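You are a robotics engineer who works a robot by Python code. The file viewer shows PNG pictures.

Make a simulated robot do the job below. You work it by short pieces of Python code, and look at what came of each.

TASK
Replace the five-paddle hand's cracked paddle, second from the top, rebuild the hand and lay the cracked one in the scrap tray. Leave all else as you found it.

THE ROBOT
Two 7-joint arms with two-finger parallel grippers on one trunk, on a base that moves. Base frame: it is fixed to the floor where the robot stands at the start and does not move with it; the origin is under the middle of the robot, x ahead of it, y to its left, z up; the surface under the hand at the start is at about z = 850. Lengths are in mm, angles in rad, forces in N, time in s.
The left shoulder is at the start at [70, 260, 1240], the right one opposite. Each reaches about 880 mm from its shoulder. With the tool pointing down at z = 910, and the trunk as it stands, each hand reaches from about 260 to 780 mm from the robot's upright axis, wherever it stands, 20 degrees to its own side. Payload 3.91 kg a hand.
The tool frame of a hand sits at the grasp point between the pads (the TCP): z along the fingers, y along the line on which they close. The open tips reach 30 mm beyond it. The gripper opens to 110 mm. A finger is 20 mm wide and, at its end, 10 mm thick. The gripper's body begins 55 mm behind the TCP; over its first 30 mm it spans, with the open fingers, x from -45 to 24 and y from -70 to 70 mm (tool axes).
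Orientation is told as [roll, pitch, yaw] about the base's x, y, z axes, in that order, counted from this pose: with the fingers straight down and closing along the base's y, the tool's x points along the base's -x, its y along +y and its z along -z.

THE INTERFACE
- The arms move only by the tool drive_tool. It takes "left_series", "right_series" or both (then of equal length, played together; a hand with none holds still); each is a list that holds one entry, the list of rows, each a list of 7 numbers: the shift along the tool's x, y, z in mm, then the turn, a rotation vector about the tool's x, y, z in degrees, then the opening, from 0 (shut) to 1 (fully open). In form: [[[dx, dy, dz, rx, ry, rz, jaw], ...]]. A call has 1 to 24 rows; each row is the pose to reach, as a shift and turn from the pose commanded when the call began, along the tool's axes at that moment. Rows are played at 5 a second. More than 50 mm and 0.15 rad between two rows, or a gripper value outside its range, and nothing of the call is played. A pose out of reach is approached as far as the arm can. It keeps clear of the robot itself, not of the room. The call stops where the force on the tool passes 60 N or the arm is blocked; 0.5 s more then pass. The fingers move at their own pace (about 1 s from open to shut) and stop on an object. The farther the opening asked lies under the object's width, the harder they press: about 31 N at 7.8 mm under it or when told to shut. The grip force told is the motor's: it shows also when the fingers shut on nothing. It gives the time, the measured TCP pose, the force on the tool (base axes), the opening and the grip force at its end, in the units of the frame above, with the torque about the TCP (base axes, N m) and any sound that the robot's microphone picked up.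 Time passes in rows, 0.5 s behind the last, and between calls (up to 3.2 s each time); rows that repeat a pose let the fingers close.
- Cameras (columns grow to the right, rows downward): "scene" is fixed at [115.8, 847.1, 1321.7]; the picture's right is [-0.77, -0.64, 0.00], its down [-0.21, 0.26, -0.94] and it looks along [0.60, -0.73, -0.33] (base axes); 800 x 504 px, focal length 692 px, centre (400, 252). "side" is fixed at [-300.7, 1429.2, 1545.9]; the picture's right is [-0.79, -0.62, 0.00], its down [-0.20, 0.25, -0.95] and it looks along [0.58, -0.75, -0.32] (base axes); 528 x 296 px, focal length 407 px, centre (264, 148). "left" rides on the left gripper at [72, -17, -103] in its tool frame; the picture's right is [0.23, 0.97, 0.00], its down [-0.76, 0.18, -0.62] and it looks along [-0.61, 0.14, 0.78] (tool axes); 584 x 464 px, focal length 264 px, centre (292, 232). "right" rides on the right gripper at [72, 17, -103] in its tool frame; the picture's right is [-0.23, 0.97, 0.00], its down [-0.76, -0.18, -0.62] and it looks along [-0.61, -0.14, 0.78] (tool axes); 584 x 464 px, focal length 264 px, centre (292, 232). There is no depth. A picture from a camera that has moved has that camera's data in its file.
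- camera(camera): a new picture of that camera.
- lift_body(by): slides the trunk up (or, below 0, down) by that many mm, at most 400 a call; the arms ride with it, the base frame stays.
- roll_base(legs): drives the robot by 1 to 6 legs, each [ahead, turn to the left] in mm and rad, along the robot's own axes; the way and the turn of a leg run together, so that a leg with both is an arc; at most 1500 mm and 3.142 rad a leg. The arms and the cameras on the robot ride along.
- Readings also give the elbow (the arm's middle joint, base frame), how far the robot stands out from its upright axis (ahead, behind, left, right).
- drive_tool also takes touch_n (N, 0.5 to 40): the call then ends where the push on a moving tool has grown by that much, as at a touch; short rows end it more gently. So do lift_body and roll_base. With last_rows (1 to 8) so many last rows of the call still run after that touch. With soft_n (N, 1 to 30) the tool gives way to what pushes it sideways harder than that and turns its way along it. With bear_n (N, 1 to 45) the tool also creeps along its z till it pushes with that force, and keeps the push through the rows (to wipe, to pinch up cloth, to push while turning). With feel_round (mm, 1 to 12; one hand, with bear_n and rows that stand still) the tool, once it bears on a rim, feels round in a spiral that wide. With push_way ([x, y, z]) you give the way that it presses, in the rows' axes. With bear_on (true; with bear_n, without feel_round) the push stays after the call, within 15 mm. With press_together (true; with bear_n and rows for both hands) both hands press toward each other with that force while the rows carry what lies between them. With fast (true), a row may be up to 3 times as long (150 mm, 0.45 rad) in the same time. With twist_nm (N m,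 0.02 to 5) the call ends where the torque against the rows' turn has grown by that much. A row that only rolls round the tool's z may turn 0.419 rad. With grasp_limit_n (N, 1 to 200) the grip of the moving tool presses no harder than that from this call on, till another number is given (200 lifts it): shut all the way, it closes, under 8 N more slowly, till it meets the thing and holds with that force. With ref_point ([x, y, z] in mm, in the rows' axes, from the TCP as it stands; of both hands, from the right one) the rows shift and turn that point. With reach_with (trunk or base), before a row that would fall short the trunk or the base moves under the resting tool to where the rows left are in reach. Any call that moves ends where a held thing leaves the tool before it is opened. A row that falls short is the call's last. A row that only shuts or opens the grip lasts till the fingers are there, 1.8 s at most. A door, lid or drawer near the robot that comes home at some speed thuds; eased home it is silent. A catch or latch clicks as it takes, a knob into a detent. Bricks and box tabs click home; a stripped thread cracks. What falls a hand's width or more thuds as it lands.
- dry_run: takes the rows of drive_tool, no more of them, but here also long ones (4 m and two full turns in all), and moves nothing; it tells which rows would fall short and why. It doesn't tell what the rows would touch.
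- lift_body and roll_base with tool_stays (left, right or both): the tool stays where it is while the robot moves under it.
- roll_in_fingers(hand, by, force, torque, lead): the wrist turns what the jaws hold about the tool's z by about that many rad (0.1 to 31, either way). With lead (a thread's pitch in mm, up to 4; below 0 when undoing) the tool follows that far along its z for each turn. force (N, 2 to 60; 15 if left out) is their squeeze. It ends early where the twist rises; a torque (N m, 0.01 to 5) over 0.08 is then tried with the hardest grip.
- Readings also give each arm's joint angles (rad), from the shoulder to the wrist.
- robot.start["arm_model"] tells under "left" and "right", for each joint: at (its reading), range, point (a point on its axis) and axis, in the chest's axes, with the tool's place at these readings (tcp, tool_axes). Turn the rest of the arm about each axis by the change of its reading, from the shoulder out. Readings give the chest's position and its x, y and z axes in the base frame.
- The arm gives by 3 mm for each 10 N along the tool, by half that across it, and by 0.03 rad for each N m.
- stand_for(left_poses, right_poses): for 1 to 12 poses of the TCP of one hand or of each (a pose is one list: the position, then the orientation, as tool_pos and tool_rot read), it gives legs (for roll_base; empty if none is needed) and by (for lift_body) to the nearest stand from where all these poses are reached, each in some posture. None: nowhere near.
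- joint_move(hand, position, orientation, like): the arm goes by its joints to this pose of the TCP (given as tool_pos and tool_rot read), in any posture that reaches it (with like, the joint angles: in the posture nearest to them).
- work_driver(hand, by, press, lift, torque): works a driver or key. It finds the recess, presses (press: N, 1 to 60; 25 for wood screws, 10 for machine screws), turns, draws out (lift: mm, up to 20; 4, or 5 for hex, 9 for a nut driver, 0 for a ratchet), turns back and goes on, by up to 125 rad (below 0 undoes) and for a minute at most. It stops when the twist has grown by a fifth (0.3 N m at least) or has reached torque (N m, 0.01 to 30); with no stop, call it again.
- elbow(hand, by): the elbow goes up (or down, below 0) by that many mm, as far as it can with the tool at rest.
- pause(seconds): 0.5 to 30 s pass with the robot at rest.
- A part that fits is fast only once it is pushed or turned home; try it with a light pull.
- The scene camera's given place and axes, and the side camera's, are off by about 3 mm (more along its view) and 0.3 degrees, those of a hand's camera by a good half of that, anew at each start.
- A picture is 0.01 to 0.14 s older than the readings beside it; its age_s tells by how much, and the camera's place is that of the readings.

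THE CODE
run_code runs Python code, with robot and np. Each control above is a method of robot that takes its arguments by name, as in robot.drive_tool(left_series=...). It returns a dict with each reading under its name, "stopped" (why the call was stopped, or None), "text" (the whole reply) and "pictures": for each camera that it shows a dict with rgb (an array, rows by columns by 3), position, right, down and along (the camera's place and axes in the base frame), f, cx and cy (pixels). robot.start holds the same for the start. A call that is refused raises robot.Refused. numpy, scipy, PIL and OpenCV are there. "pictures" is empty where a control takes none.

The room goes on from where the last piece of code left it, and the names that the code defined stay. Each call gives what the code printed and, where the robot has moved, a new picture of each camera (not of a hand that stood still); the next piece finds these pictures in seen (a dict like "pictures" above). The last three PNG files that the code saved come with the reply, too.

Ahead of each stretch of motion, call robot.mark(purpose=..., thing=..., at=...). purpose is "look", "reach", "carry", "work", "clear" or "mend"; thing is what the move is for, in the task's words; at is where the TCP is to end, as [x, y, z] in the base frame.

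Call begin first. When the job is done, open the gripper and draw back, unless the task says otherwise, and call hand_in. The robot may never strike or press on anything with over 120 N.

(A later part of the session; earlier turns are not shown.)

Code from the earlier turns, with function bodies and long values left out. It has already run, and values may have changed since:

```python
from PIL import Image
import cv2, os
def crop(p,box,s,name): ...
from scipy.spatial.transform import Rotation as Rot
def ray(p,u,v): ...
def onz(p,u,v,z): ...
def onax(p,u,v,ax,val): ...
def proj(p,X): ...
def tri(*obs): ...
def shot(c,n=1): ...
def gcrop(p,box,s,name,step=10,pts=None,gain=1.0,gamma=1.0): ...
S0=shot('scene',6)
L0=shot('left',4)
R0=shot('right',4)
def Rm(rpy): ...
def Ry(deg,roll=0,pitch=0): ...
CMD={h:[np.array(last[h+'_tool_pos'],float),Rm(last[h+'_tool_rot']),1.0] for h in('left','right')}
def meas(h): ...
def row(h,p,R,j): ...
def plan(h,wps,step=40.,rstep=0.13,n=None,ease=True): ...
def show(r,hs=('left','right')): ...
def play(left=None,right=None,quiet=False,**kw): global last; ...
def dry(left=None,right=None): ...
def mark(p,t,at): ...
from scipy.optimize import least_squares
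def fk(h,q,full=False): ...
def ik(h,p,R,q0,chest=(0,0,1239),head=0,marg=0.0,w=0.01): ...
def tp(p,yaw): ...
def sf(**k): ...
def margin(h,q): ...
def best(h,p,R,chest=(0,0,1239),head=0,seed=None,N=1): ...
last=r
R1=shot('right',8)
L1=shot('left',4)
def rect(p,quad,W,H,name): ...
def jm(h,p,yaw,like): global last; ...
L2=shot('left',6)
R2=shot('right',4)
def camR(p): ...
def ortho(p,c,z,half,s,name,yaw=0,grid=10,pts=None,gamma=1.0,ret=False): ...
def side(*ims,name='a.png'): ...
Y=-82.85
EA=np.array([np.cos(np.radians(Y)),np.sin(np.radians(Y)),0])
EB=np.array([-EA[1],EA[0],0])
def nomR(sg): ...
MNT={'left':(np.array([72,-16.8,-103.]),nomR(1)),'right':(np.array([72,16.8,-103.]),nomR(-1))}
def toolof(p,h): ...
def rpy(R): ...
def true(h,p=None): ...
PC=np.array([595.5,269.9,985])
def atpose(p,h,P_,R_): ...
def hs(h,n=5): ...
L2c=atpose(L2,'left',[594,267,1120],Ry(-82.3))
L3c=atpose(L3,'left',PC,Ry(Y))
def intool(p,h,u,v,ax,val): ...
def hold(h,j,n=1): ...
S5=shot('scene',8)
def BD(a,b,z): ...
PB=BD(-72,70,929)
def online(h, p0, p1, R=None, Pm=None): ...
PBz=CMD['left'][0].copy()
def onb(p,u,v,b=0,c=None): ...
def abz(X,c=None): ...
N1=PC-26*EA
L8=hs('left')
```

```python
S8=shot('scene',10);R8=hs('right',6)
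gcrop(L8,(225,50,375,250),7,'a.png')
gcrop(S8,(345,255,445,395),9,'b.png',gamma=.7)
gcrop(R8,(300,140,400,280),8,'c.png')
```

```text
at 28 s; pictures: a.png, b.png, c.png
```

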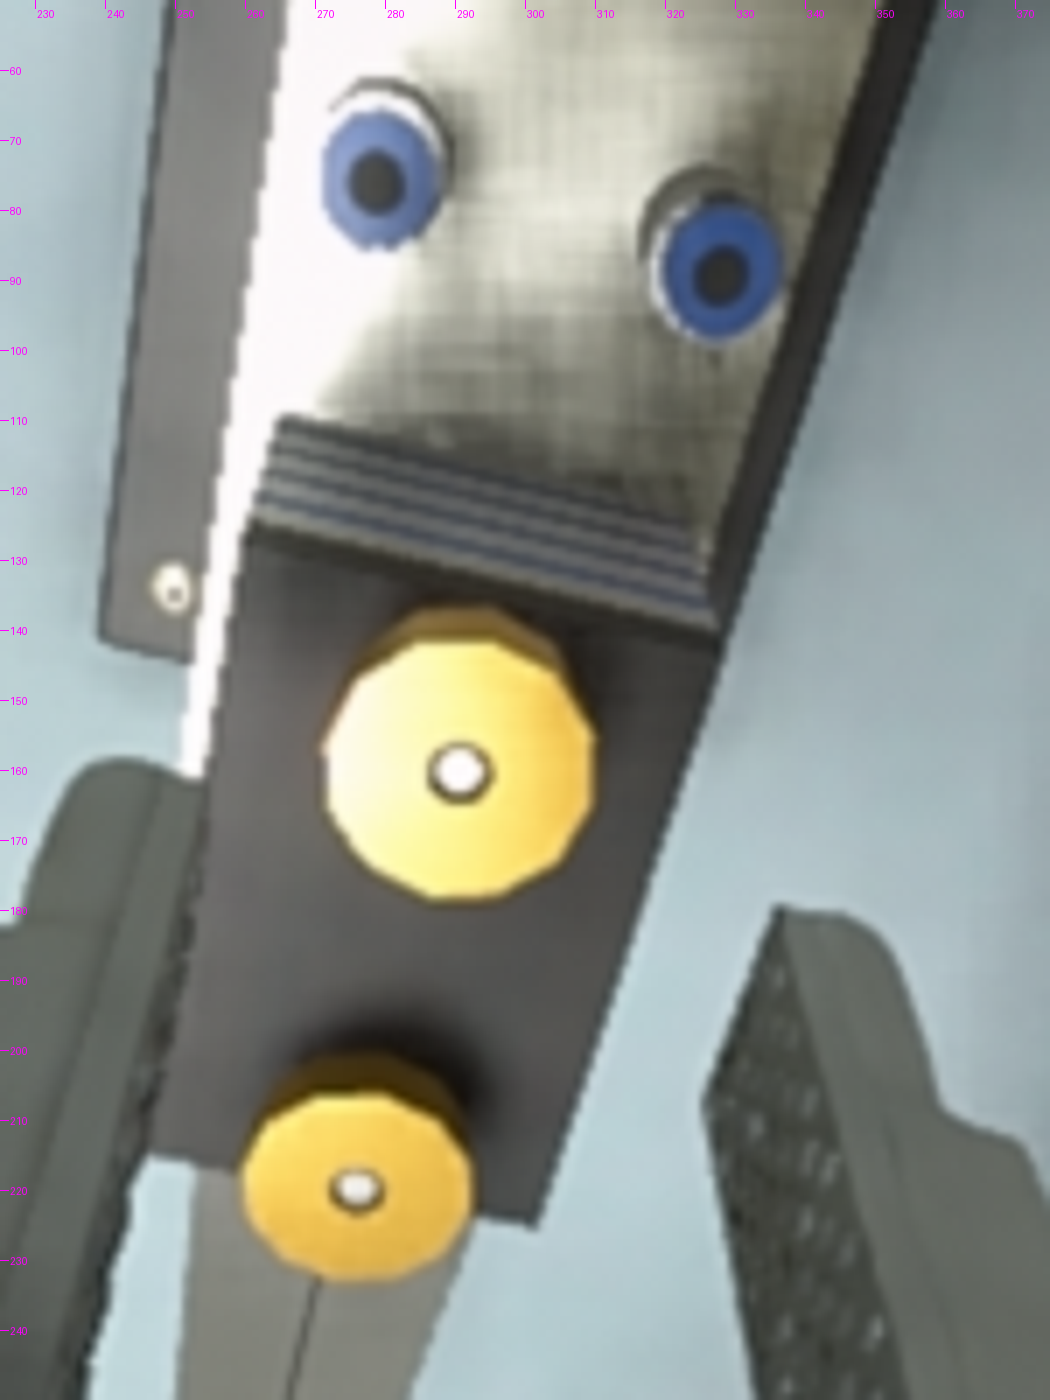

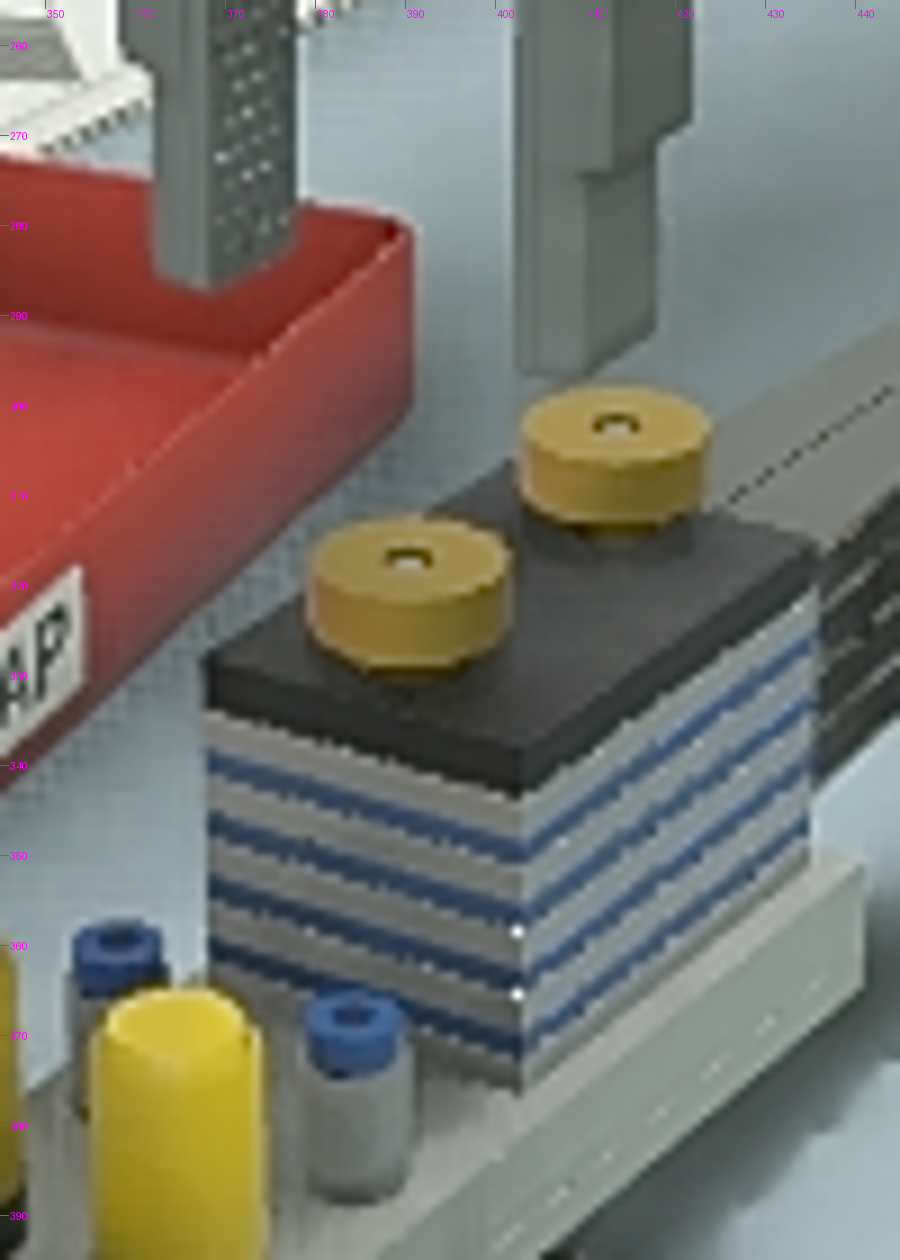

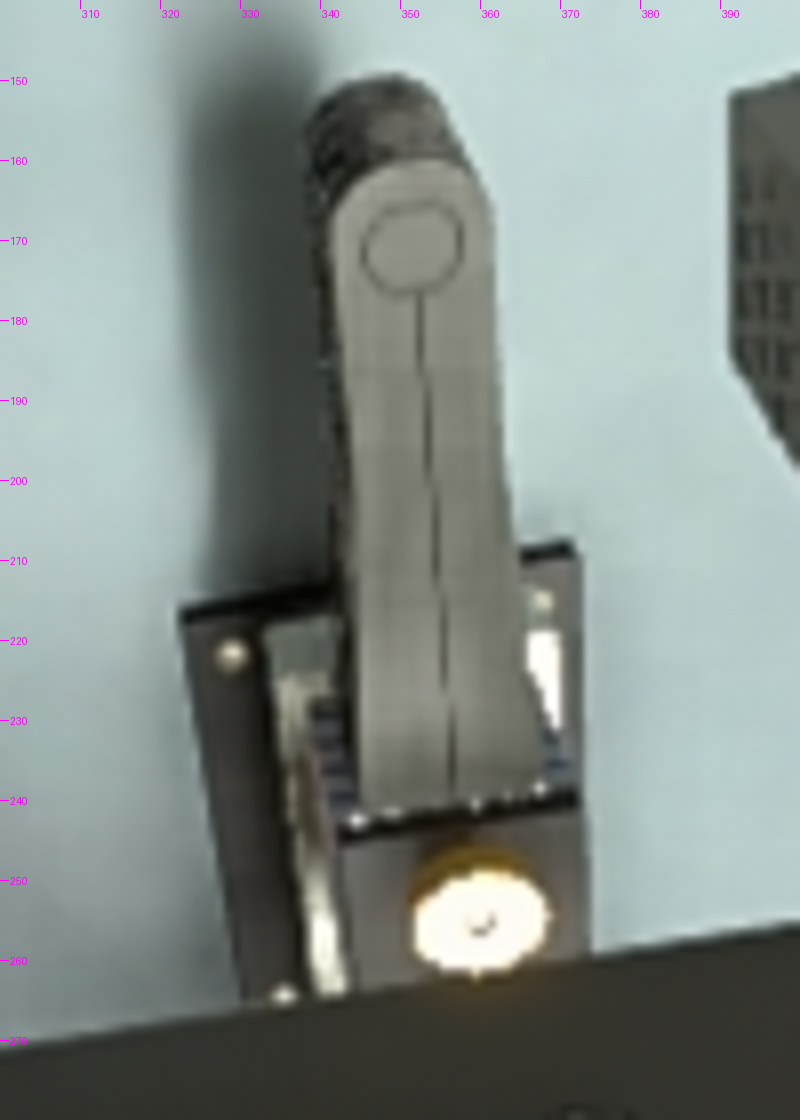

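```python
MNT0={h:(MNT[h][0].copy(),MNT[h][1].copy()) for h in MNT}
def rawtool(p,h):
    R=camR(p)@MNT0[h][1].T;U,_,V=np.linalg.svd(R);R=U@V
    return p['position']-R@MNT0[h][0],R
def avgpose(a,b): return (np.array(a[0])+b[0])/2,Rot.from_matrix([a[1],b[1]]).mean().as_matrix()
st=robot.start
V={'S':('scene',None,None),
 'L0':('left',avgpose(rawtool(L0,'left'),(np.array(st['left_tool_pos']),Rm(st['left_tool_rot']))),.7),
 'R0':('right',avgpose(rawtool(R0,'right'),(np.array(st['right_tool_pos']),Rm(st['right_tool_rot']))),.7),
 'R1':('right',avgpose(rawtool(R1,'right'),(np.array([597.5,252.5,1247.]),Ry(24.69,.06,.23))),.7),
 'L2':('left',L2c['tool'],.5),'L3':('left',L3c['tool'],.5),'L8':('left',L8['tool'],.5),'R8':('right',R8['tool'],.5)}
OBS={
'cNR':dict(S=(441,294.7),R0=(516,166),L0=(93,168),R1=(270,69),L2=(251.8,168.2)),
'cNL':dict(S=(403,319.5),R1=(343.5,75),L2=(269.2,60.8),L3=(236,116)),
'cFL':dict(S=(362,308),R1=(335.5,126),L2=(343.3,82.2),L3=(393.3,153.8)),
'cFR':dict(R0=(509.5,207),R1=(269,120.5),L2=(311.2,181.3),S=(403.5,285)),
'bN':dict(S=(384.3,367.6),R1=(352.9,79.9),L2=(291.1,25.2),L3=(284.8,33.4),L8=(278.7,76.1)),
'bF':dict(S=(358.2,359.5),R1=(347,108.2),L0=(192.5,186.5),L2=(331.8,37.7),L3=(361.3,56),L8=(327.9,89.5)),
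'sNR':dict(S=(431.3,406.6),R0=(483.5,115.8),L0=(158.8,130.6),R1=(298.8,51.3),L2=(260.6,93),L8=(249.5,134),R8=(367.6,215)),
'sNL':dict(S=(373.3,460),L0=(232.8,138),R1=(379.2,58.8)),
'ring':dict(S=(465,283.8),L0=(28.5,168),R1=(178.8,82.3),L2=(263.2,243.7),R8=(351.4,171.1)),
'nutR':dict(S=(390.2,317.1),L8=(290.7,160.3)),
'nutF':dict(S=(413.4,302.2),L8=(276,219.6),R8=(360,255.3)),
't1':dict(L2=(314,109.5),L3=(331.3,200.8),R1=(318.5,111.3),S=(385,303.8)),
't2':dict(L2=(287.6,83.5),L3=(275.6,157.3),R1=(332,90.2),S=(396.5,312.2)),
't3':dict(L2=(280,118.4),L3=(263.2,215.2),R1=(311,88.2),S=(408.2,304.8)),
'rFL':dict(S=(474.5,337.2),R0=(352.5,182.5),L0=(45.5,142.5)),
'rNL':dict(S=(534.5,353.3),R0=(339.5,131.3)),
'rNR':dict(S=(610,275.2),R0=(149.5,199.5)),
'spF':dict(S=(551.5,276.3),R0=(218,219)),
'spN':dict(S=(579.5,281.8),R0=(204,197.3)),
'clampFL':dict(S=(367.6,328),L8=(327.6,143)),
'clampFR':dict(L8=(301.8,225.2),R8=(342.3,245.3)),
'clampNR':dict(S=(435.8,315.5),R8=(372.3,241)),
}
# things fixed in the tool: (hand, pixel, tool point, sigma of x,y,z)
FIX=[('left',(335.7,179.3),(10,22,30)),('left',(325.3,207.5),(-10,22,30)),('left',(222.5,154.5),(10,-39,30))]
SFIX=[('L8',(369.5,287.2),(10,22,30)),('L8',(378,282.5),(-10,22,30))]
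def mk(pos,R,f,cx,cy): return dict(position=pos,right=R[:,0],down=R[:,1],along=R[:,2],f=f,cx=cx,cy=cy)
def BA(verbose=True):
    global MNT,SC,PT,VP
    vs=[k for k in V if k!='S'];ks=list(OBS)
    def unpack(x):
        M={}
        for i,h in enumerate(('left','right')):
            d=x[6*i:6*i+6];M[h]=(MNT0[h][0]+d[:3],Rot.from_rotvec(np.radians(d[3:])).as_matrix()@MNT0[h][1])
        d=x[12:18];cams={'S':mk(S0['position']+d[:3],Rot.from_rotvec(np.radians(d[3:])).as_matrix()@camR(S0),S0['f'],400,252)};T={}
        for i,k in enumerate(vs):
            h,(P_,R_),sg=V[k];d=x[18+6*i:24+6*i];P_=P_+d[:3];R_=Rot.from_rotvec(np.radians(d[3:])).as_matrix()@R_
            T[k]=(P_,R_);cams[k]=mk(P_+R_@M[h][0],R_@M[h][1],263.8,292,232)
        return M,cams,T,x[18+6*len(vs):].reshape(-1,3)
    def f(x):
        M,cams,T,X=unpack(x);r=[]
        for k,Xk in zip(ks,X):
            for v,uv in OBS[k].items(): r.append((proj(cams[v],Xk)-uv)/.4)
        for h,uv,Xt in FIX: r.append((proj(mk(M[h][0],M[h][1],263.8,292,232),Xt)-uv)/.7)
        for v,uv,Xt in SFIX: r.append((proj(cams['S'],T[v][0]+T[v][1]@np.array(Xt))-uv)/.6)
        r+= [x[0:3]/1.2,x[3:6]/.15,x[6:9]/1.2,x[9:12]/.15,x[12:15]/3,x[15:18]/.25]
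        for i,k in enumerate(vs): sg=V[k][2];r+=[x[18+6*i:21+6*i]/sg,x[21+6*i:24+6*i]/(sg*.2)]
        return np.concatenate(r)
    x0=np.zeros(18+6*len(vs)+3*len(ks));_,cams,_,_=unpack(x0)
    x0[18+6*len(vs):]=np.concatenate([tri(*[(cams[v],*uv) for v,uv in OBS[k].items()])[0] for k in ks])
    s=least_squares(f,x0,loss='soft_l1',f_scale=2);M,cams,T,X=unpack(s.x)
    MNT=M;SC=cams['S'];PT=dict(zip(ks,X));VP=cams
    print('left',s.x[:6],'right',s.x[6:12],'scene',s.x[12:18])
    for i,k in enumerate(vs): print(k,s.x[18+6*i:24+6*i])
    if verbose:
      for k in ks: print(k,PT[k],abz(PT[k]),'maxres %.2f'%max(np.linalg.norm(proj(cams[v],PT[k])-uv) for v,uv in OBS[k].items()))
      for h,uv,Xt in FIX: print(proj(mk(M[h][0],M[h][1],263.8,292,232),Xt)-uv)
      for v,uv,Xt in SFIX: print(proj(cams['S'],T[v][0]+T[v][1]@np.array(Xt))-uv)
BA()
def sc(n=8):
    p=shot('scene',n);p.update({k:SC[k] for k in('position','right','down','along')});return p
```

```text
left [-1.11 -0.12  0.91 -0.06 -0.14 -0.07] right [-0.32  1.75  0.96 -0.09  0.05 -0.15] scene [-0.14  4.57  3.76 -0.12  0.19  0.11]
L0 [ 0.43  0.11  0.18 -0.04 -0.11  0.07]
R0 [ 0.35  0.27 -0.1   0.04  0.02  0.11]
R1 [ 0.36 -0.34  0.01 -0.01 -0.09 -0.09]
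L2 [-0.01  0.51 -0.22  0.03 -0.04 -0.02]
L3 [-0.12 -0.28  0.05 -0.01  0.02  0.02]
L8 [-0.13 -0.04  0.14 -0.   -0.02  0.01]
R8 [-0.32 -0.27 -0.11 -0.05  0.01  0.04]
cNR [571.12 223.49 995.17] [ 43.01 -29.97 995.17] maxres 1.09
cNL [560.92 308.46 995.44] [-42.56 -29.51 995.44] maxres 0.75
cFL [616.82 315.59 995.87] [-42.68  26.84 995.87] maxres 0.52
cFR [627.45 230.52 995.75] [ 43.05  26.8  995.75] maxres 1.78
bN [568.34 332.64 942.67] [-65.63 -19.14 942.67] maxres 0.15
bF [603.92 337.01 942.17] [-65.54  16.71 942.17] maxres 0.44
sNR [556.97 257.12 860.62] [  7.88 -39.82 860.62] maxres 0.47
sNL [541.41 381.95 859.9 ] [-117.91  -39.73  859.9 ] maxres 0.11
ring [614.   109.11 962.33] [161.84  -1.66 962.33] maxres 0.33
nutR [591.11 295.38 984.85] [-25.83  -1.18 984.85] maxres 0.05
nutF [597.04 245.49 985.08] [ 24.42  -1.51 985.08] maxres 0.28
t1 [604.31 290.1  996.12] [-18.94  11.25 996.12] maxres 0.39
t2 [577.72 299.82 996.36] [-31.91 -13.92 996.36] maxres 0.42
t3 [580.72 274.21 996.65] [ -6.11 -14.13 996.65] maxres 0.67
rFL [628.98  55.58 854.7 ] [216.82   6.54 854.7 ] maxres 0.29
rNL [533.81  42.97 855.06] [217.49 -89.45 855.06] maxres 0.16
rNR [ 579.25 -318.88  855.43] [582.18 -89.41 855.43] maxres 0.08
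spF [ 639.4  -202.86  872.82] [474.54 -15.28 872.82] maxres 0.11
spN [ 588.21 -207.75  874.25] [473.03 -66.69 874.25] maxres 0.02
clampFL [613.24 310.   969.36] [-37.58  22.59 969.36] maxres 0.20
clampFR [623.07 236.25 968.88] [ 36.82  23.17 968.88] maxres 0.05
clampNR [574.42 230.22 968.97] [ 36.75 -25.85 968.97] maxres 0.68
[-0.36 -0.54]
[-0.93  0.76]
[ 1.23 -0.04]
[-0.9  0.4]
[ 0.4  -0.38]
at 28 s; pictures: none, as the robot has not moved
```

```python
def gc(p,box,s,**k):
    gcrop(p,box,s,'/tmp/t.png',**k);return Image.open('/tmp/t.png').copy()
def tproj(h,X): return proj(mk(MNT[h][0],MNT[h][1],263.8,292,232),np.array(X,float))
def fpts(h,w): return tproj(h,[[x,y*w/2,30] for x in(10,-10) for y in(1,-1)])
side(gc(L2,(160,135,210,195),12,pts=fpts('left',110.2),gamma=.7),gc(L2,(360,175,410,235),12,pts=fpts('left',110.2),gamma=.7))
side(gc(R2,(170,180,220,240),12,pts=fpts('right',110.1),gamma=.7),gc(R2,(375,135,425,195),12,pts=fpts('right',110.1),gamma=.7),name='b.png')
print(fpts('left',110.2),fpts('right',110.1))
```

```text
[[390.48 190.76]
 [191.86 147.53]
 [375.7  218.5 ]
 [191.96 181.83]] [[387.75 151.18]
 [190.62 193.34]
 [387.91 185.02]
 [205.43 220.88]]
at 28 s; pictures: a.png, t.png, b.png
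```

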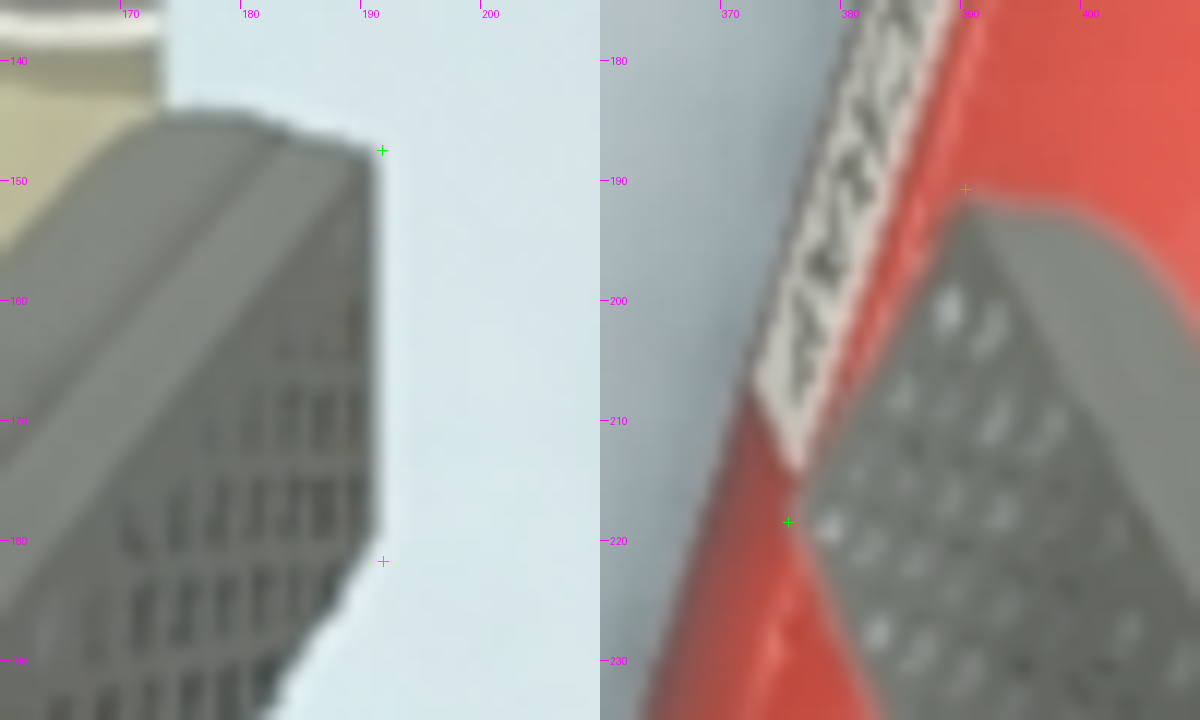

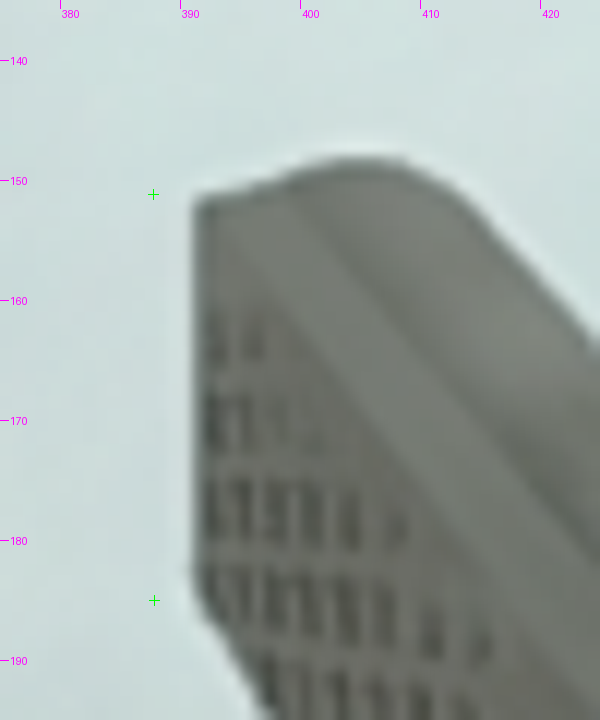

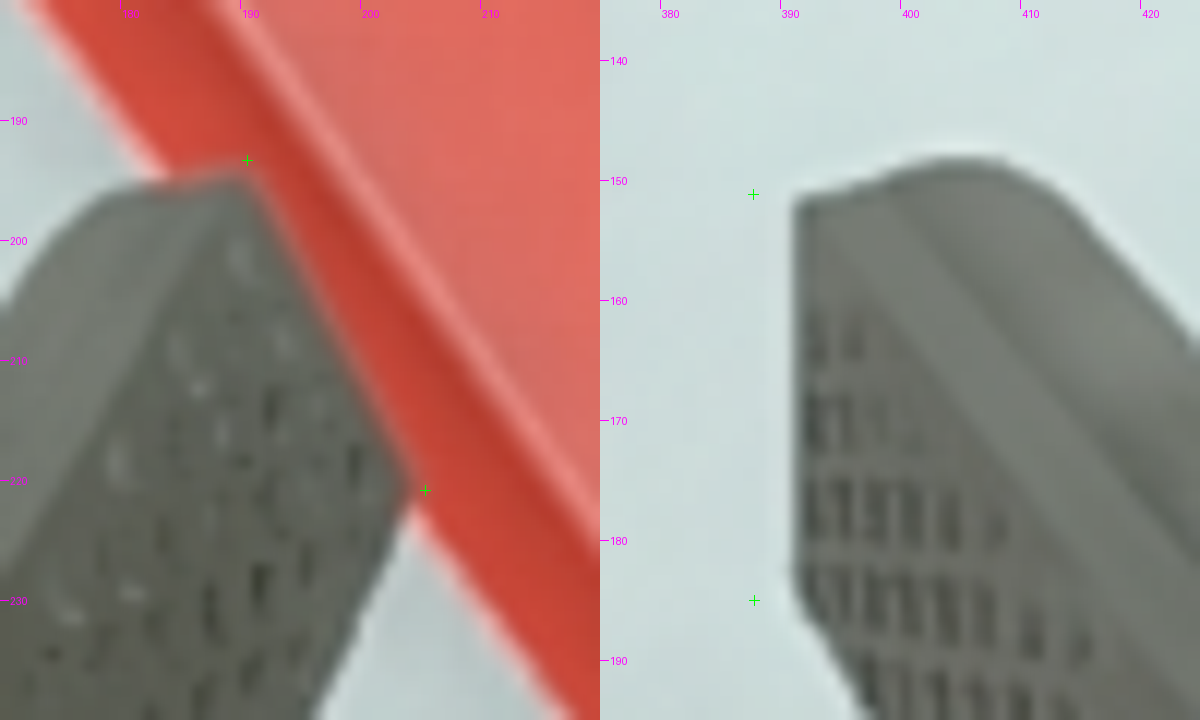

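```python
FIX=[('left',(335.7,179.3),(9.5,22,30)),('left',(325.3,207.5),(-9.5,22,30)),('left',(222.5,154.5),(9.5,-39,30)),
('left',(191.3,147.6),(9.5,-55.1,30)),('left',(191.5,180),(-9.5,-55.1,30)),('left',(390,190.8),(9.5,55.1,30)),('left',(376,217),(-9.5,55.1,30)),
('right',(391,151.5),(9.5,55.1,30)),('right',(391,184),(-9.5,55.1,30)),('right',(190.3,194.2),(9.5,-55.1,30)),('right',(204.3,220.8),(-9.5,-55.1,30))]
SFIX=[('L8',(369.5,287.2),(9.5,22,30)),('L8',(378,282.5),(-9.5,22,30))]
BA()
```

```text
left [-1.67  0.08  1.12 -0.05 -0.11 -0.09] right [-1.18  0.67  2.77 -0.17  0.05 -0.19] scene [-0.17  3.87  3.2  -0.13  0.19  0.15]
L0 [ 0.42 -0.18  0.12 -0.06 -0.1   0.07]
R0 [ 0.32  0.5   0.14  0.09 -0.    0.14]
R1 [ 0.14 -0.45  0.36 -0.02 -0.05 -0.1 ]
L2 [ 0.09  0.49 -0.34  0.04 -0.04 -0.02]
L3 [-0.04 -0.2  -0.05 -0.01  0.02  0.02]
L8 [-0.07  0.    0.06 -0.   -0.02  0.01]
R8 [-0.46 -0.27 -0.09 -0.05  0.03  0.04]
cNR [571.56 223.14 994.73] [ 43.41 -29.57 994.73] maxres 1.18
cNL [561.27 308.03 995.05] [-42.09 -29.22 995.05] maxres 0.66
cFL [617.18 315.19 995.48] [-42.24  27.15 995.48] maxres 0.43
cFR [627.79 230.18 995.36] [ 43.43  27.09 995.36] maxres 1.72
bN [568.66 332.26 942.29] [-65.22 -18.87 942.29] maxres 0.15
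bF [604.25 336.65 941.77] [-65.15  16.99 941.77] maxres 0.42
sNR [557.29 256.89 860.44] [  8.15 -39.54 860.44] maxres 0.51
sNL [541.69 381.58 859.55] [-117.51  -39.49  859.55] maxres 0.11
ring [614.31 109.22 962.23] [161.78  -1.33 962.23] maxres 0.32
nutR [591.45 295.   984.49] [-25.41  -0.9  984.49] maxres 0.08
nutF [597.41 245.11 984.7 ] [ 24.84  -1.19 984.7 ] maxres 0.26
t1 [604.67 289.7  995.75] [-18.5   11.56 995.75] maxres 0.36
t2 [578.07 299.41 995.97] [-31.45 -13.62 995.97] maxres 0.40
t3 [581.09 273.81 996.3 ] [ -5.68 -13.81 996.3 ] maxres 0.70
rFL [629.12  55.72 854.75] [216.7    6.7  854.75] maxres 0.25
rNL [534.17  43.05 855.04] [217.45 -89.09 855.04] maxres 0.13
rNR [ 578.94 -316.11  856.45] [579.39 -89.37 856.45] maxres 0.02
spF [ 639.13 -201.31  873.33] [472.97 -15.36 873.33] maxres 0.16
spN [ 588.1 -206.2  874.8] [471.47 -66.6  874.8 ] maxres 0.03
clampFL [613.57 309.63 968.99] [-37.17  22.88 968.99] maxres 0.22
clampFR [623.4  235.91 968.53] [ 37.2   23.45 968.53] maxres 0.08
clampNR [574.85 229.89 968.63] [ 37.13 -25.47 968.63] maxres 0.72
[-0.68 -0.36]
[-0.75 -0.4 ]
[0.73 0.07]
[0.   0.01]
[-0.08  0.38]
[0.23 0.18]
[0.13 0.46]
[-0.47 -0.02]
[-0.56  0.13]
[ 0.26 -0.04]
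[ 0.52 -0.13]
[-0.7   0.19]
[ 0.14 -0.32]
at 28 s; pictures: none, as the robot has not moved
```

```python
NR=np.array([591.45,295.0,0]);NF=np.array([597.5,245.2,0])
def Z(p,z): return np.array([p[0],p[1],z],float)
mark('reach','rear thumb nut',Z(NR,1005))
play(left=plan('left',[(Z(NR,1025),None,34),(Z(NR,1005),None,33)],step=18))
L9=hs('left');S9=sc()
side(gc(L9,(240,140,360,260),6,pts=proj(L9,[PT['nutR'],PT['nutF']])),gc(S9,(360,285,440,365),9,gamma=.7))
```

```text
t=28.8 stopped=None
 left pos [ 591.6  294.2 1005.2] rot(deg) [0.23, 0.11, -82.79] F [-0.4  0.6 -0.7] T [-0.02, 0.02, 0.02] w 33.9 g 0.1
  | left joints allow a turn about the tool's z of: [4.538, -1.571]
at 29 s; pictures: scene, left, side, t.png, a.png
```

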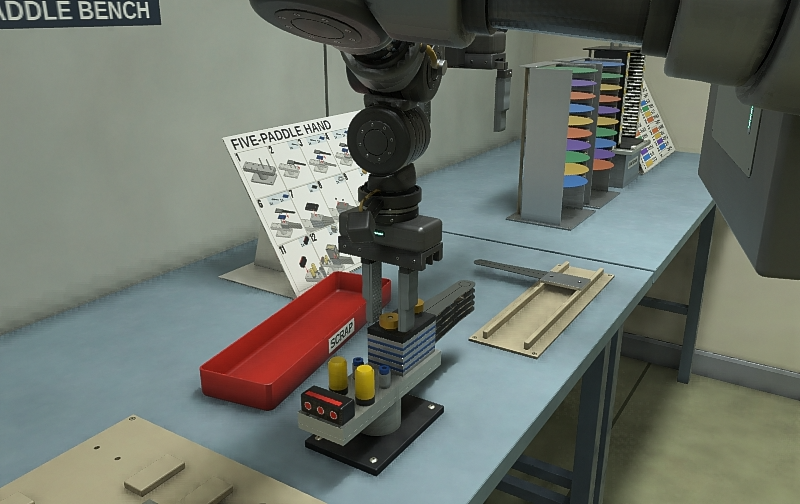

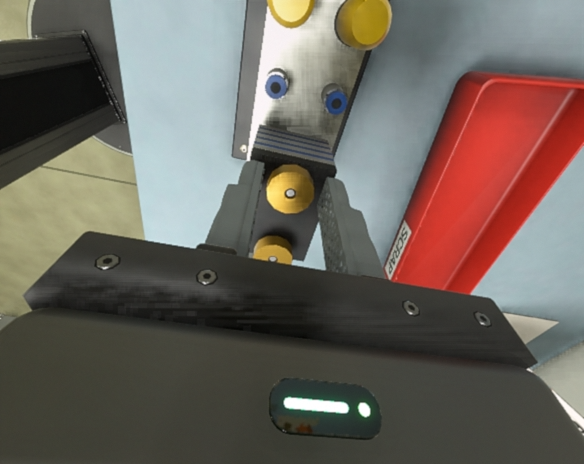

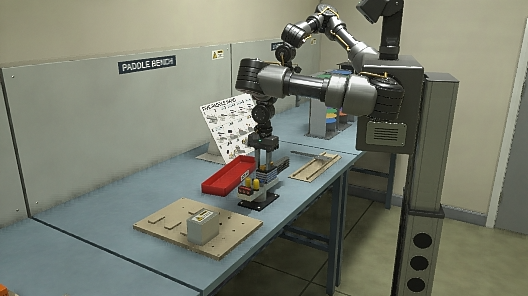

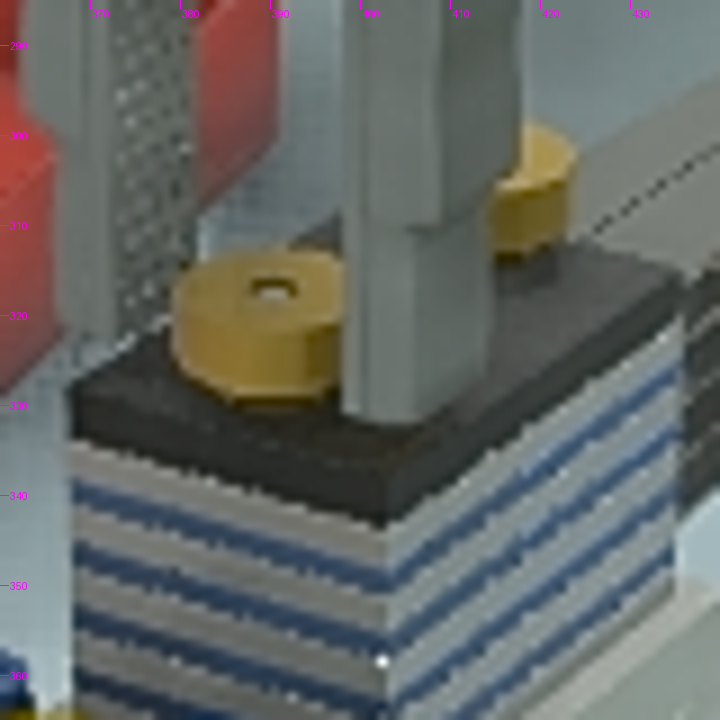

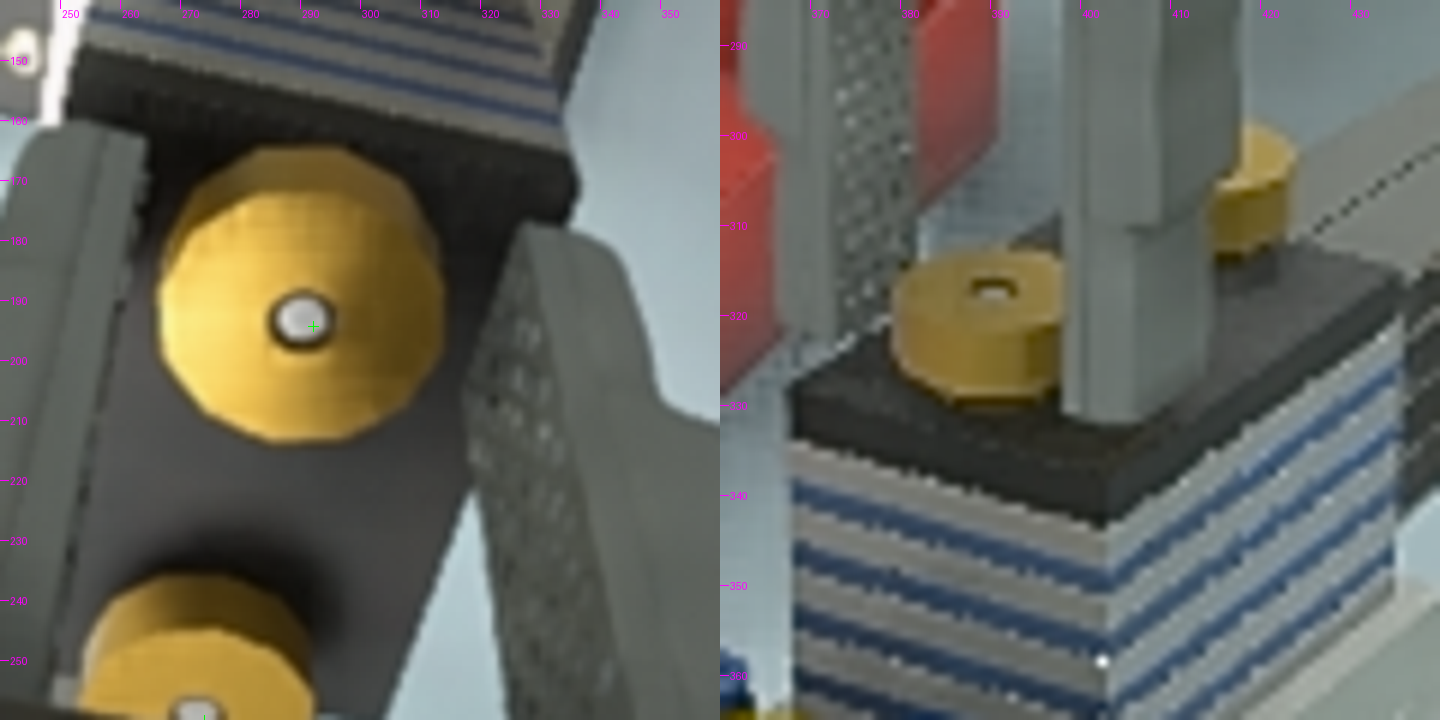

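```python
d=intool(L9,'left',290.2,193.2,2,20.5);print(d)
p=CMD['left'][0]+CMD['left'][1]@np.array([d[0],d[1],0]);print(p)
mark('work','rear thumb nut',p)
play(left=[(p,Ry(Y),16/110)]*2)
L10=hs('left');NRg=p.copy()
r=robot.roll_in_fingers(hand='left',by=-12.56,force=25,lead=-1.0);last=r;show(r,['left'])
```

```text
[ 0.49 -1.24 20.5 ]
[ 590.15  295.33 1005.  ]
t=29.2 stopped=None
 left pos [ 590.4  293.8 1005.4] rot(deg) [0.23, 0.11, -82.79] F [ 0.4  0.  -1.1] T [-0.02, 0.03, 0.0] w 24.9 g 28.2
  | left joints allow a turn about the tool's z of: [4.538, -1.571]
t=84.9 stopped=None
 left pos [ 591.8  296.1 1008.1] rot(deg) [-0.23, 0.23, -83.37] F [-0.3 -0.7  0. ] T [-0.02, -0.01, -0.04] w 39.0 g 0.0
  | fingers rolled: -12.566
  | strokes: 5
at 85 s; pictures: scene, left, side
```

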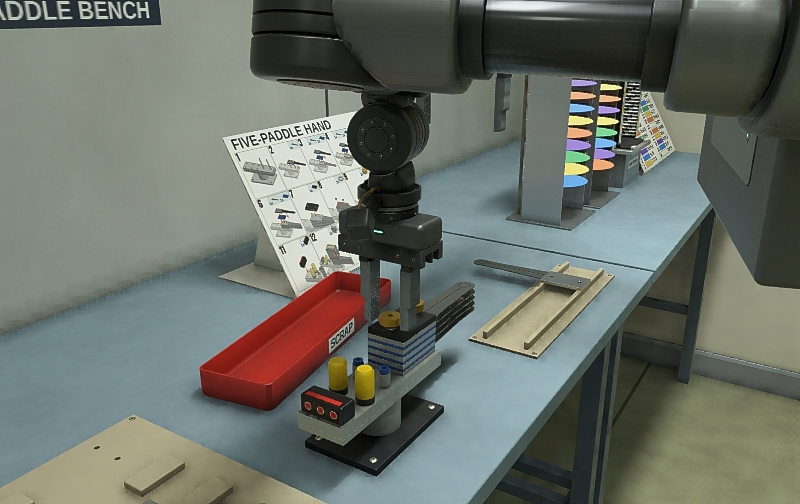

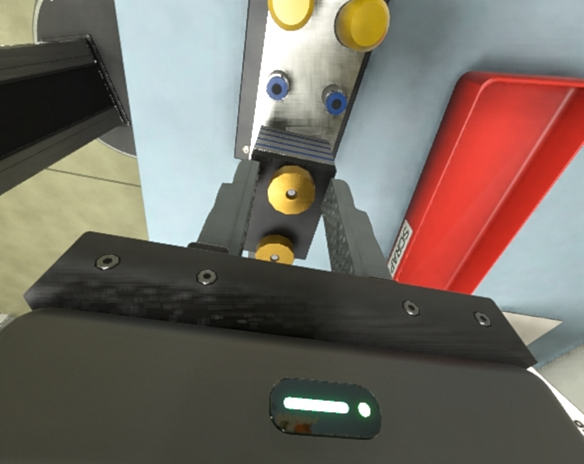

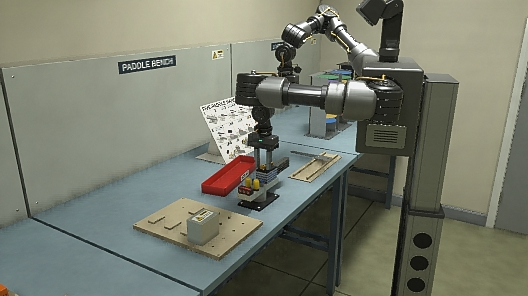

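```python
print(last['text'])
S11=sc(10);L11=shot('left',5)
side(gc(S9,(372,305,402,337),22,gamma=.7,step=5),gc(S11,(372,305,402,337),22,gamma=.7,step=5))
side(gc(L10,(255,155,330,225),9),gc(L11,(255,155,330,225),9),name='b.png')
def shift(a,b,box):
    f=lambda p:cv2.cvtColor(p['rgb'],cv2.COLOR_RGB2GRAY).astype(np.float32)
    A=f(a)[box[1]:box[3],box[0]:box[2]];W=np.array([[1,0,box[0]],[0,1,box[1]]],np.float32)
    cc,W=cv2.findTransformECC(A,f(b),W,cv2.MOTION_TRANSLATION,(3,100,1e-5),None,1)
    return np.array([W[0,2]-box[0],W[1,2]-box[1]]),round(cc,3)
print(shift(S9,S11,(380,310,396,321)),proj(SC,PT['nutR']+[0,0,1])-proj(SC,PT['nutR']))
```

```text
t: 84.9
left_tool_pos: [591.8, 296.1, 1008.1]
left_tool_rot: [-0.004, 0.004, -1.455]
left_wrist_force: [-0.3, -0.7, 0.0]
left_mean force: [-0.15, -0.03, 0.07]
left_ft_torque: [-0.02, -0.01, -0.04]
left_grip_width: 39.0
left_grasp_force: 0.0
left_joint angles: [1.63, 0.056, -1.763, 1.693, -1.381, 0.037, 1.321]
left_elbow: [479.0, 491.5, 1318.6]
right_tool_pos: [691.7, 20.4, 1190.2]
right_tool_rot: [0.006, 0.002, 1.715]
right_wrist_force: [0.1, -0.6, 0.3]
right_mean force: [-0.38, -0.02, -0.14]
right_ft_torque: [-0.03, 0.03, 0.01]
right_grip_width: 110.1
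right_grasp_force: 0.2
right_joint angles: [2.339, 0.639, -2.14, 2.135, -1.194, 0.469, 1.693]
right_elbow: [652.2, -215.4, 1510.6]
trunk travel left (down, up): [-814.0, 126.0]
robot x, y, heading: [169.3, 79.7, 0.424]
stands out: [531.0, 284.0, 325.0, 544.0]
chest position: [173.9, 79.5, 1303.2]
chest axes: [[0.9093, 0.4161, -0.0002], [-0.4161, 0.9093, 0.0001], [0.0002, 0.0, 1.0]]
fingers rolled: -12.566
strokes: 5
(array([-3.15, -6.84], dtype=float32), 0.214) [-0.   -0.79]
at 85 s; pictures: a.png, t.png, b.png
```

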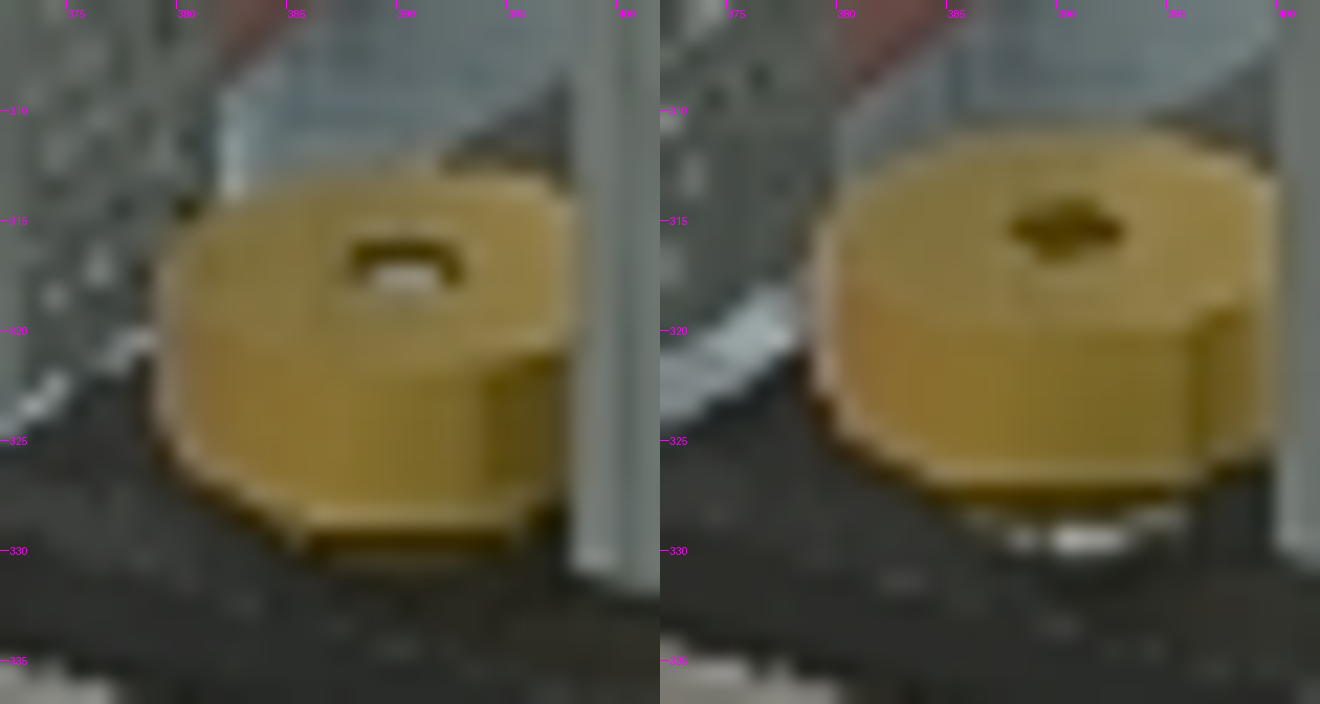

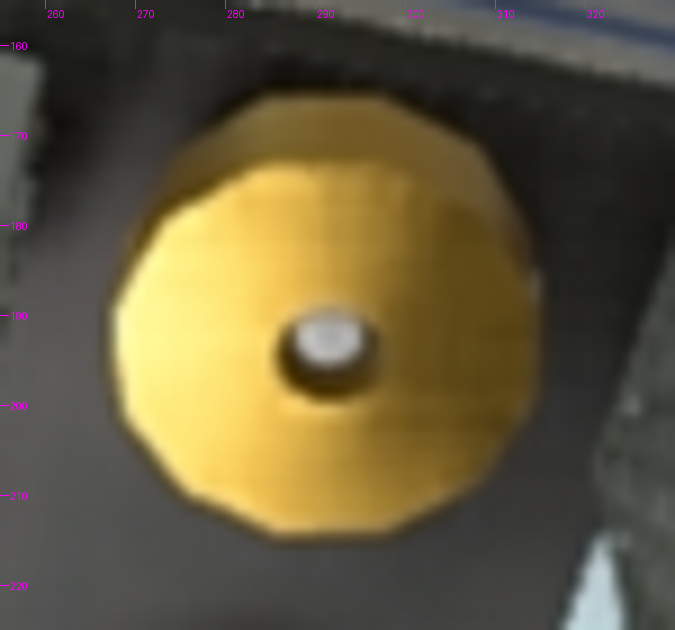

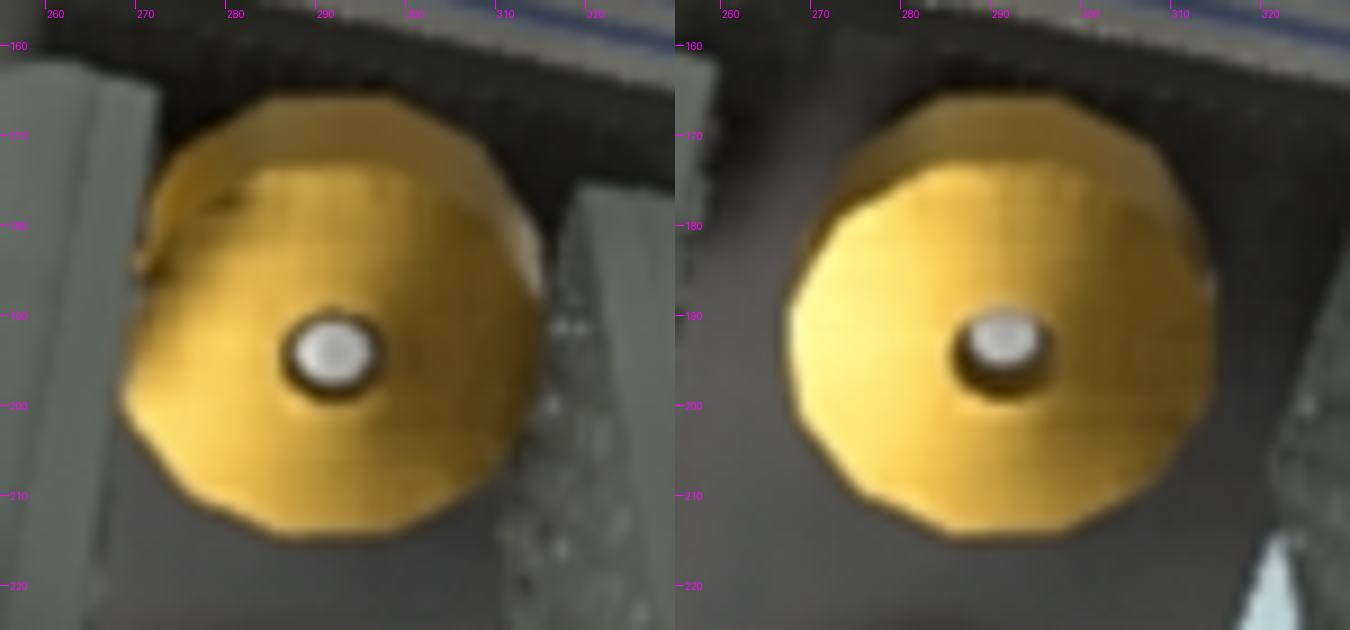

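```python
r=robot.roll_in_fingers(hand='left',by=-31,force=15,lead=-1.0);last=r;show(r,['left'])
S12=sc(6);L12=shot('left',4)
side(gc(L12,(255,155,330,225),9),gc(S12,(370,297,410,337),16,gamma=.7,step=5))
```

```text
t=153.8 stopped=None
 left pos [ 592.   295.1 1010.8] rot(deg) [-0.34, -0.06, -13.58] F [-0.6 -0.1 -0.4] T [-0.03, 0.01, 0.01] w 40.3 g 0.0
  | fingers rolled: -16.93
  | strokes: 6
at 154 s; pictures: scene, left, side, t.png, a.png
```

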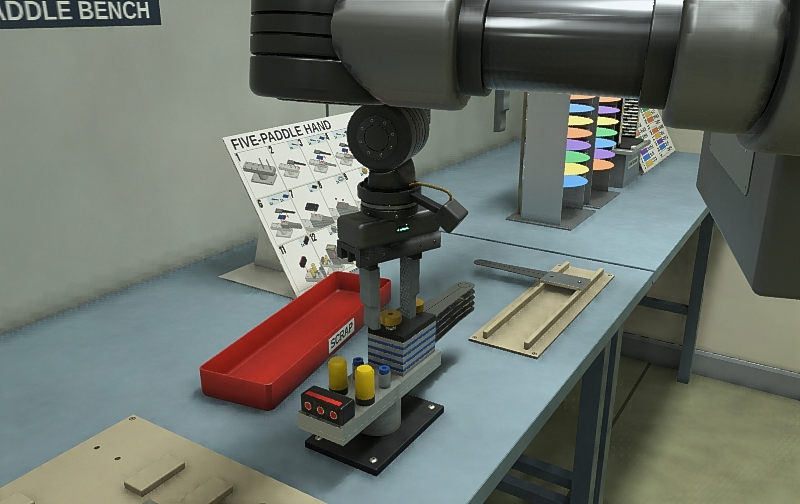

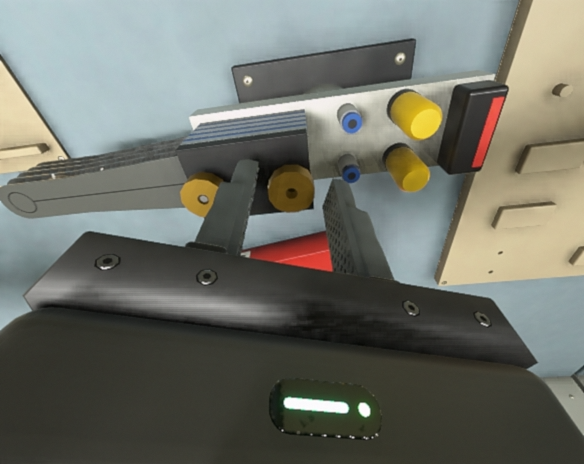

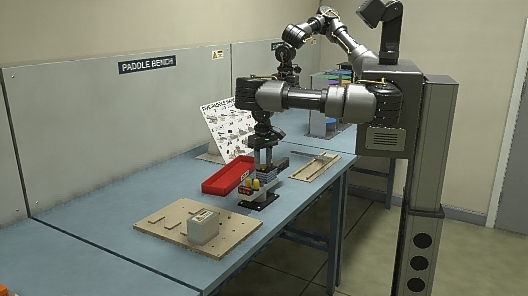

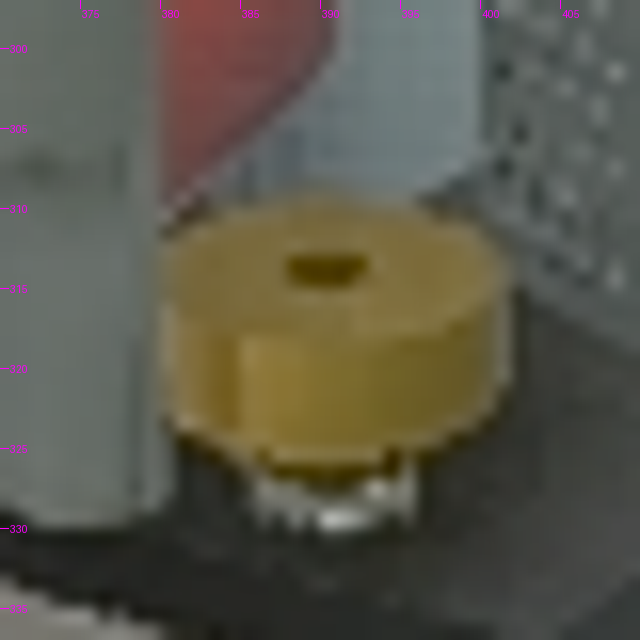

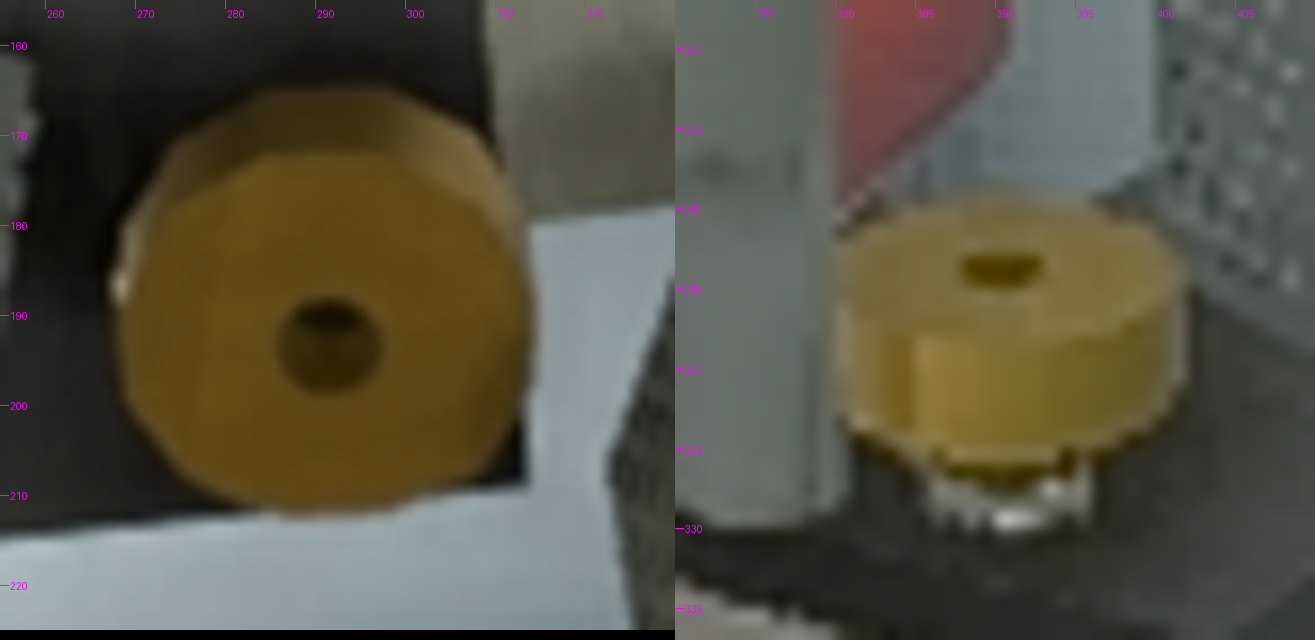

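```python
print(last['chest position'])
r=robot.roll_in_fingers(hand='left',by=-31,force=15,lead=-1.0);last=r;show(r,['left']);print(last['chest position'])
S12=sc(6);L12=shot('left',4)
side(gc(L12,(255,155,330,225),9),gc(S12,(370,297,410,337),16,gamma=.7,step=5));os.remove('/tmp/t.png')
```

```text
[173.4, 78.0, 1294.3]
t=198.5 stopped=it has come off its thread and is still held
 left pos [ 590.4  295.4 1016.8] rot(deg) [0.17, -0.06, -145.24] F [ 0.5  0.5 -0.5] T [0.01, -0.01, -0.01] w 25.4 g 13.1
  | fingers rolled: -6.091
  | strokes: 5
  | stopped: it has come off its thread and is still held
[174.4, 80.1, 1290.6]
at 198 s; pictures: scene, left, side, a.png
```

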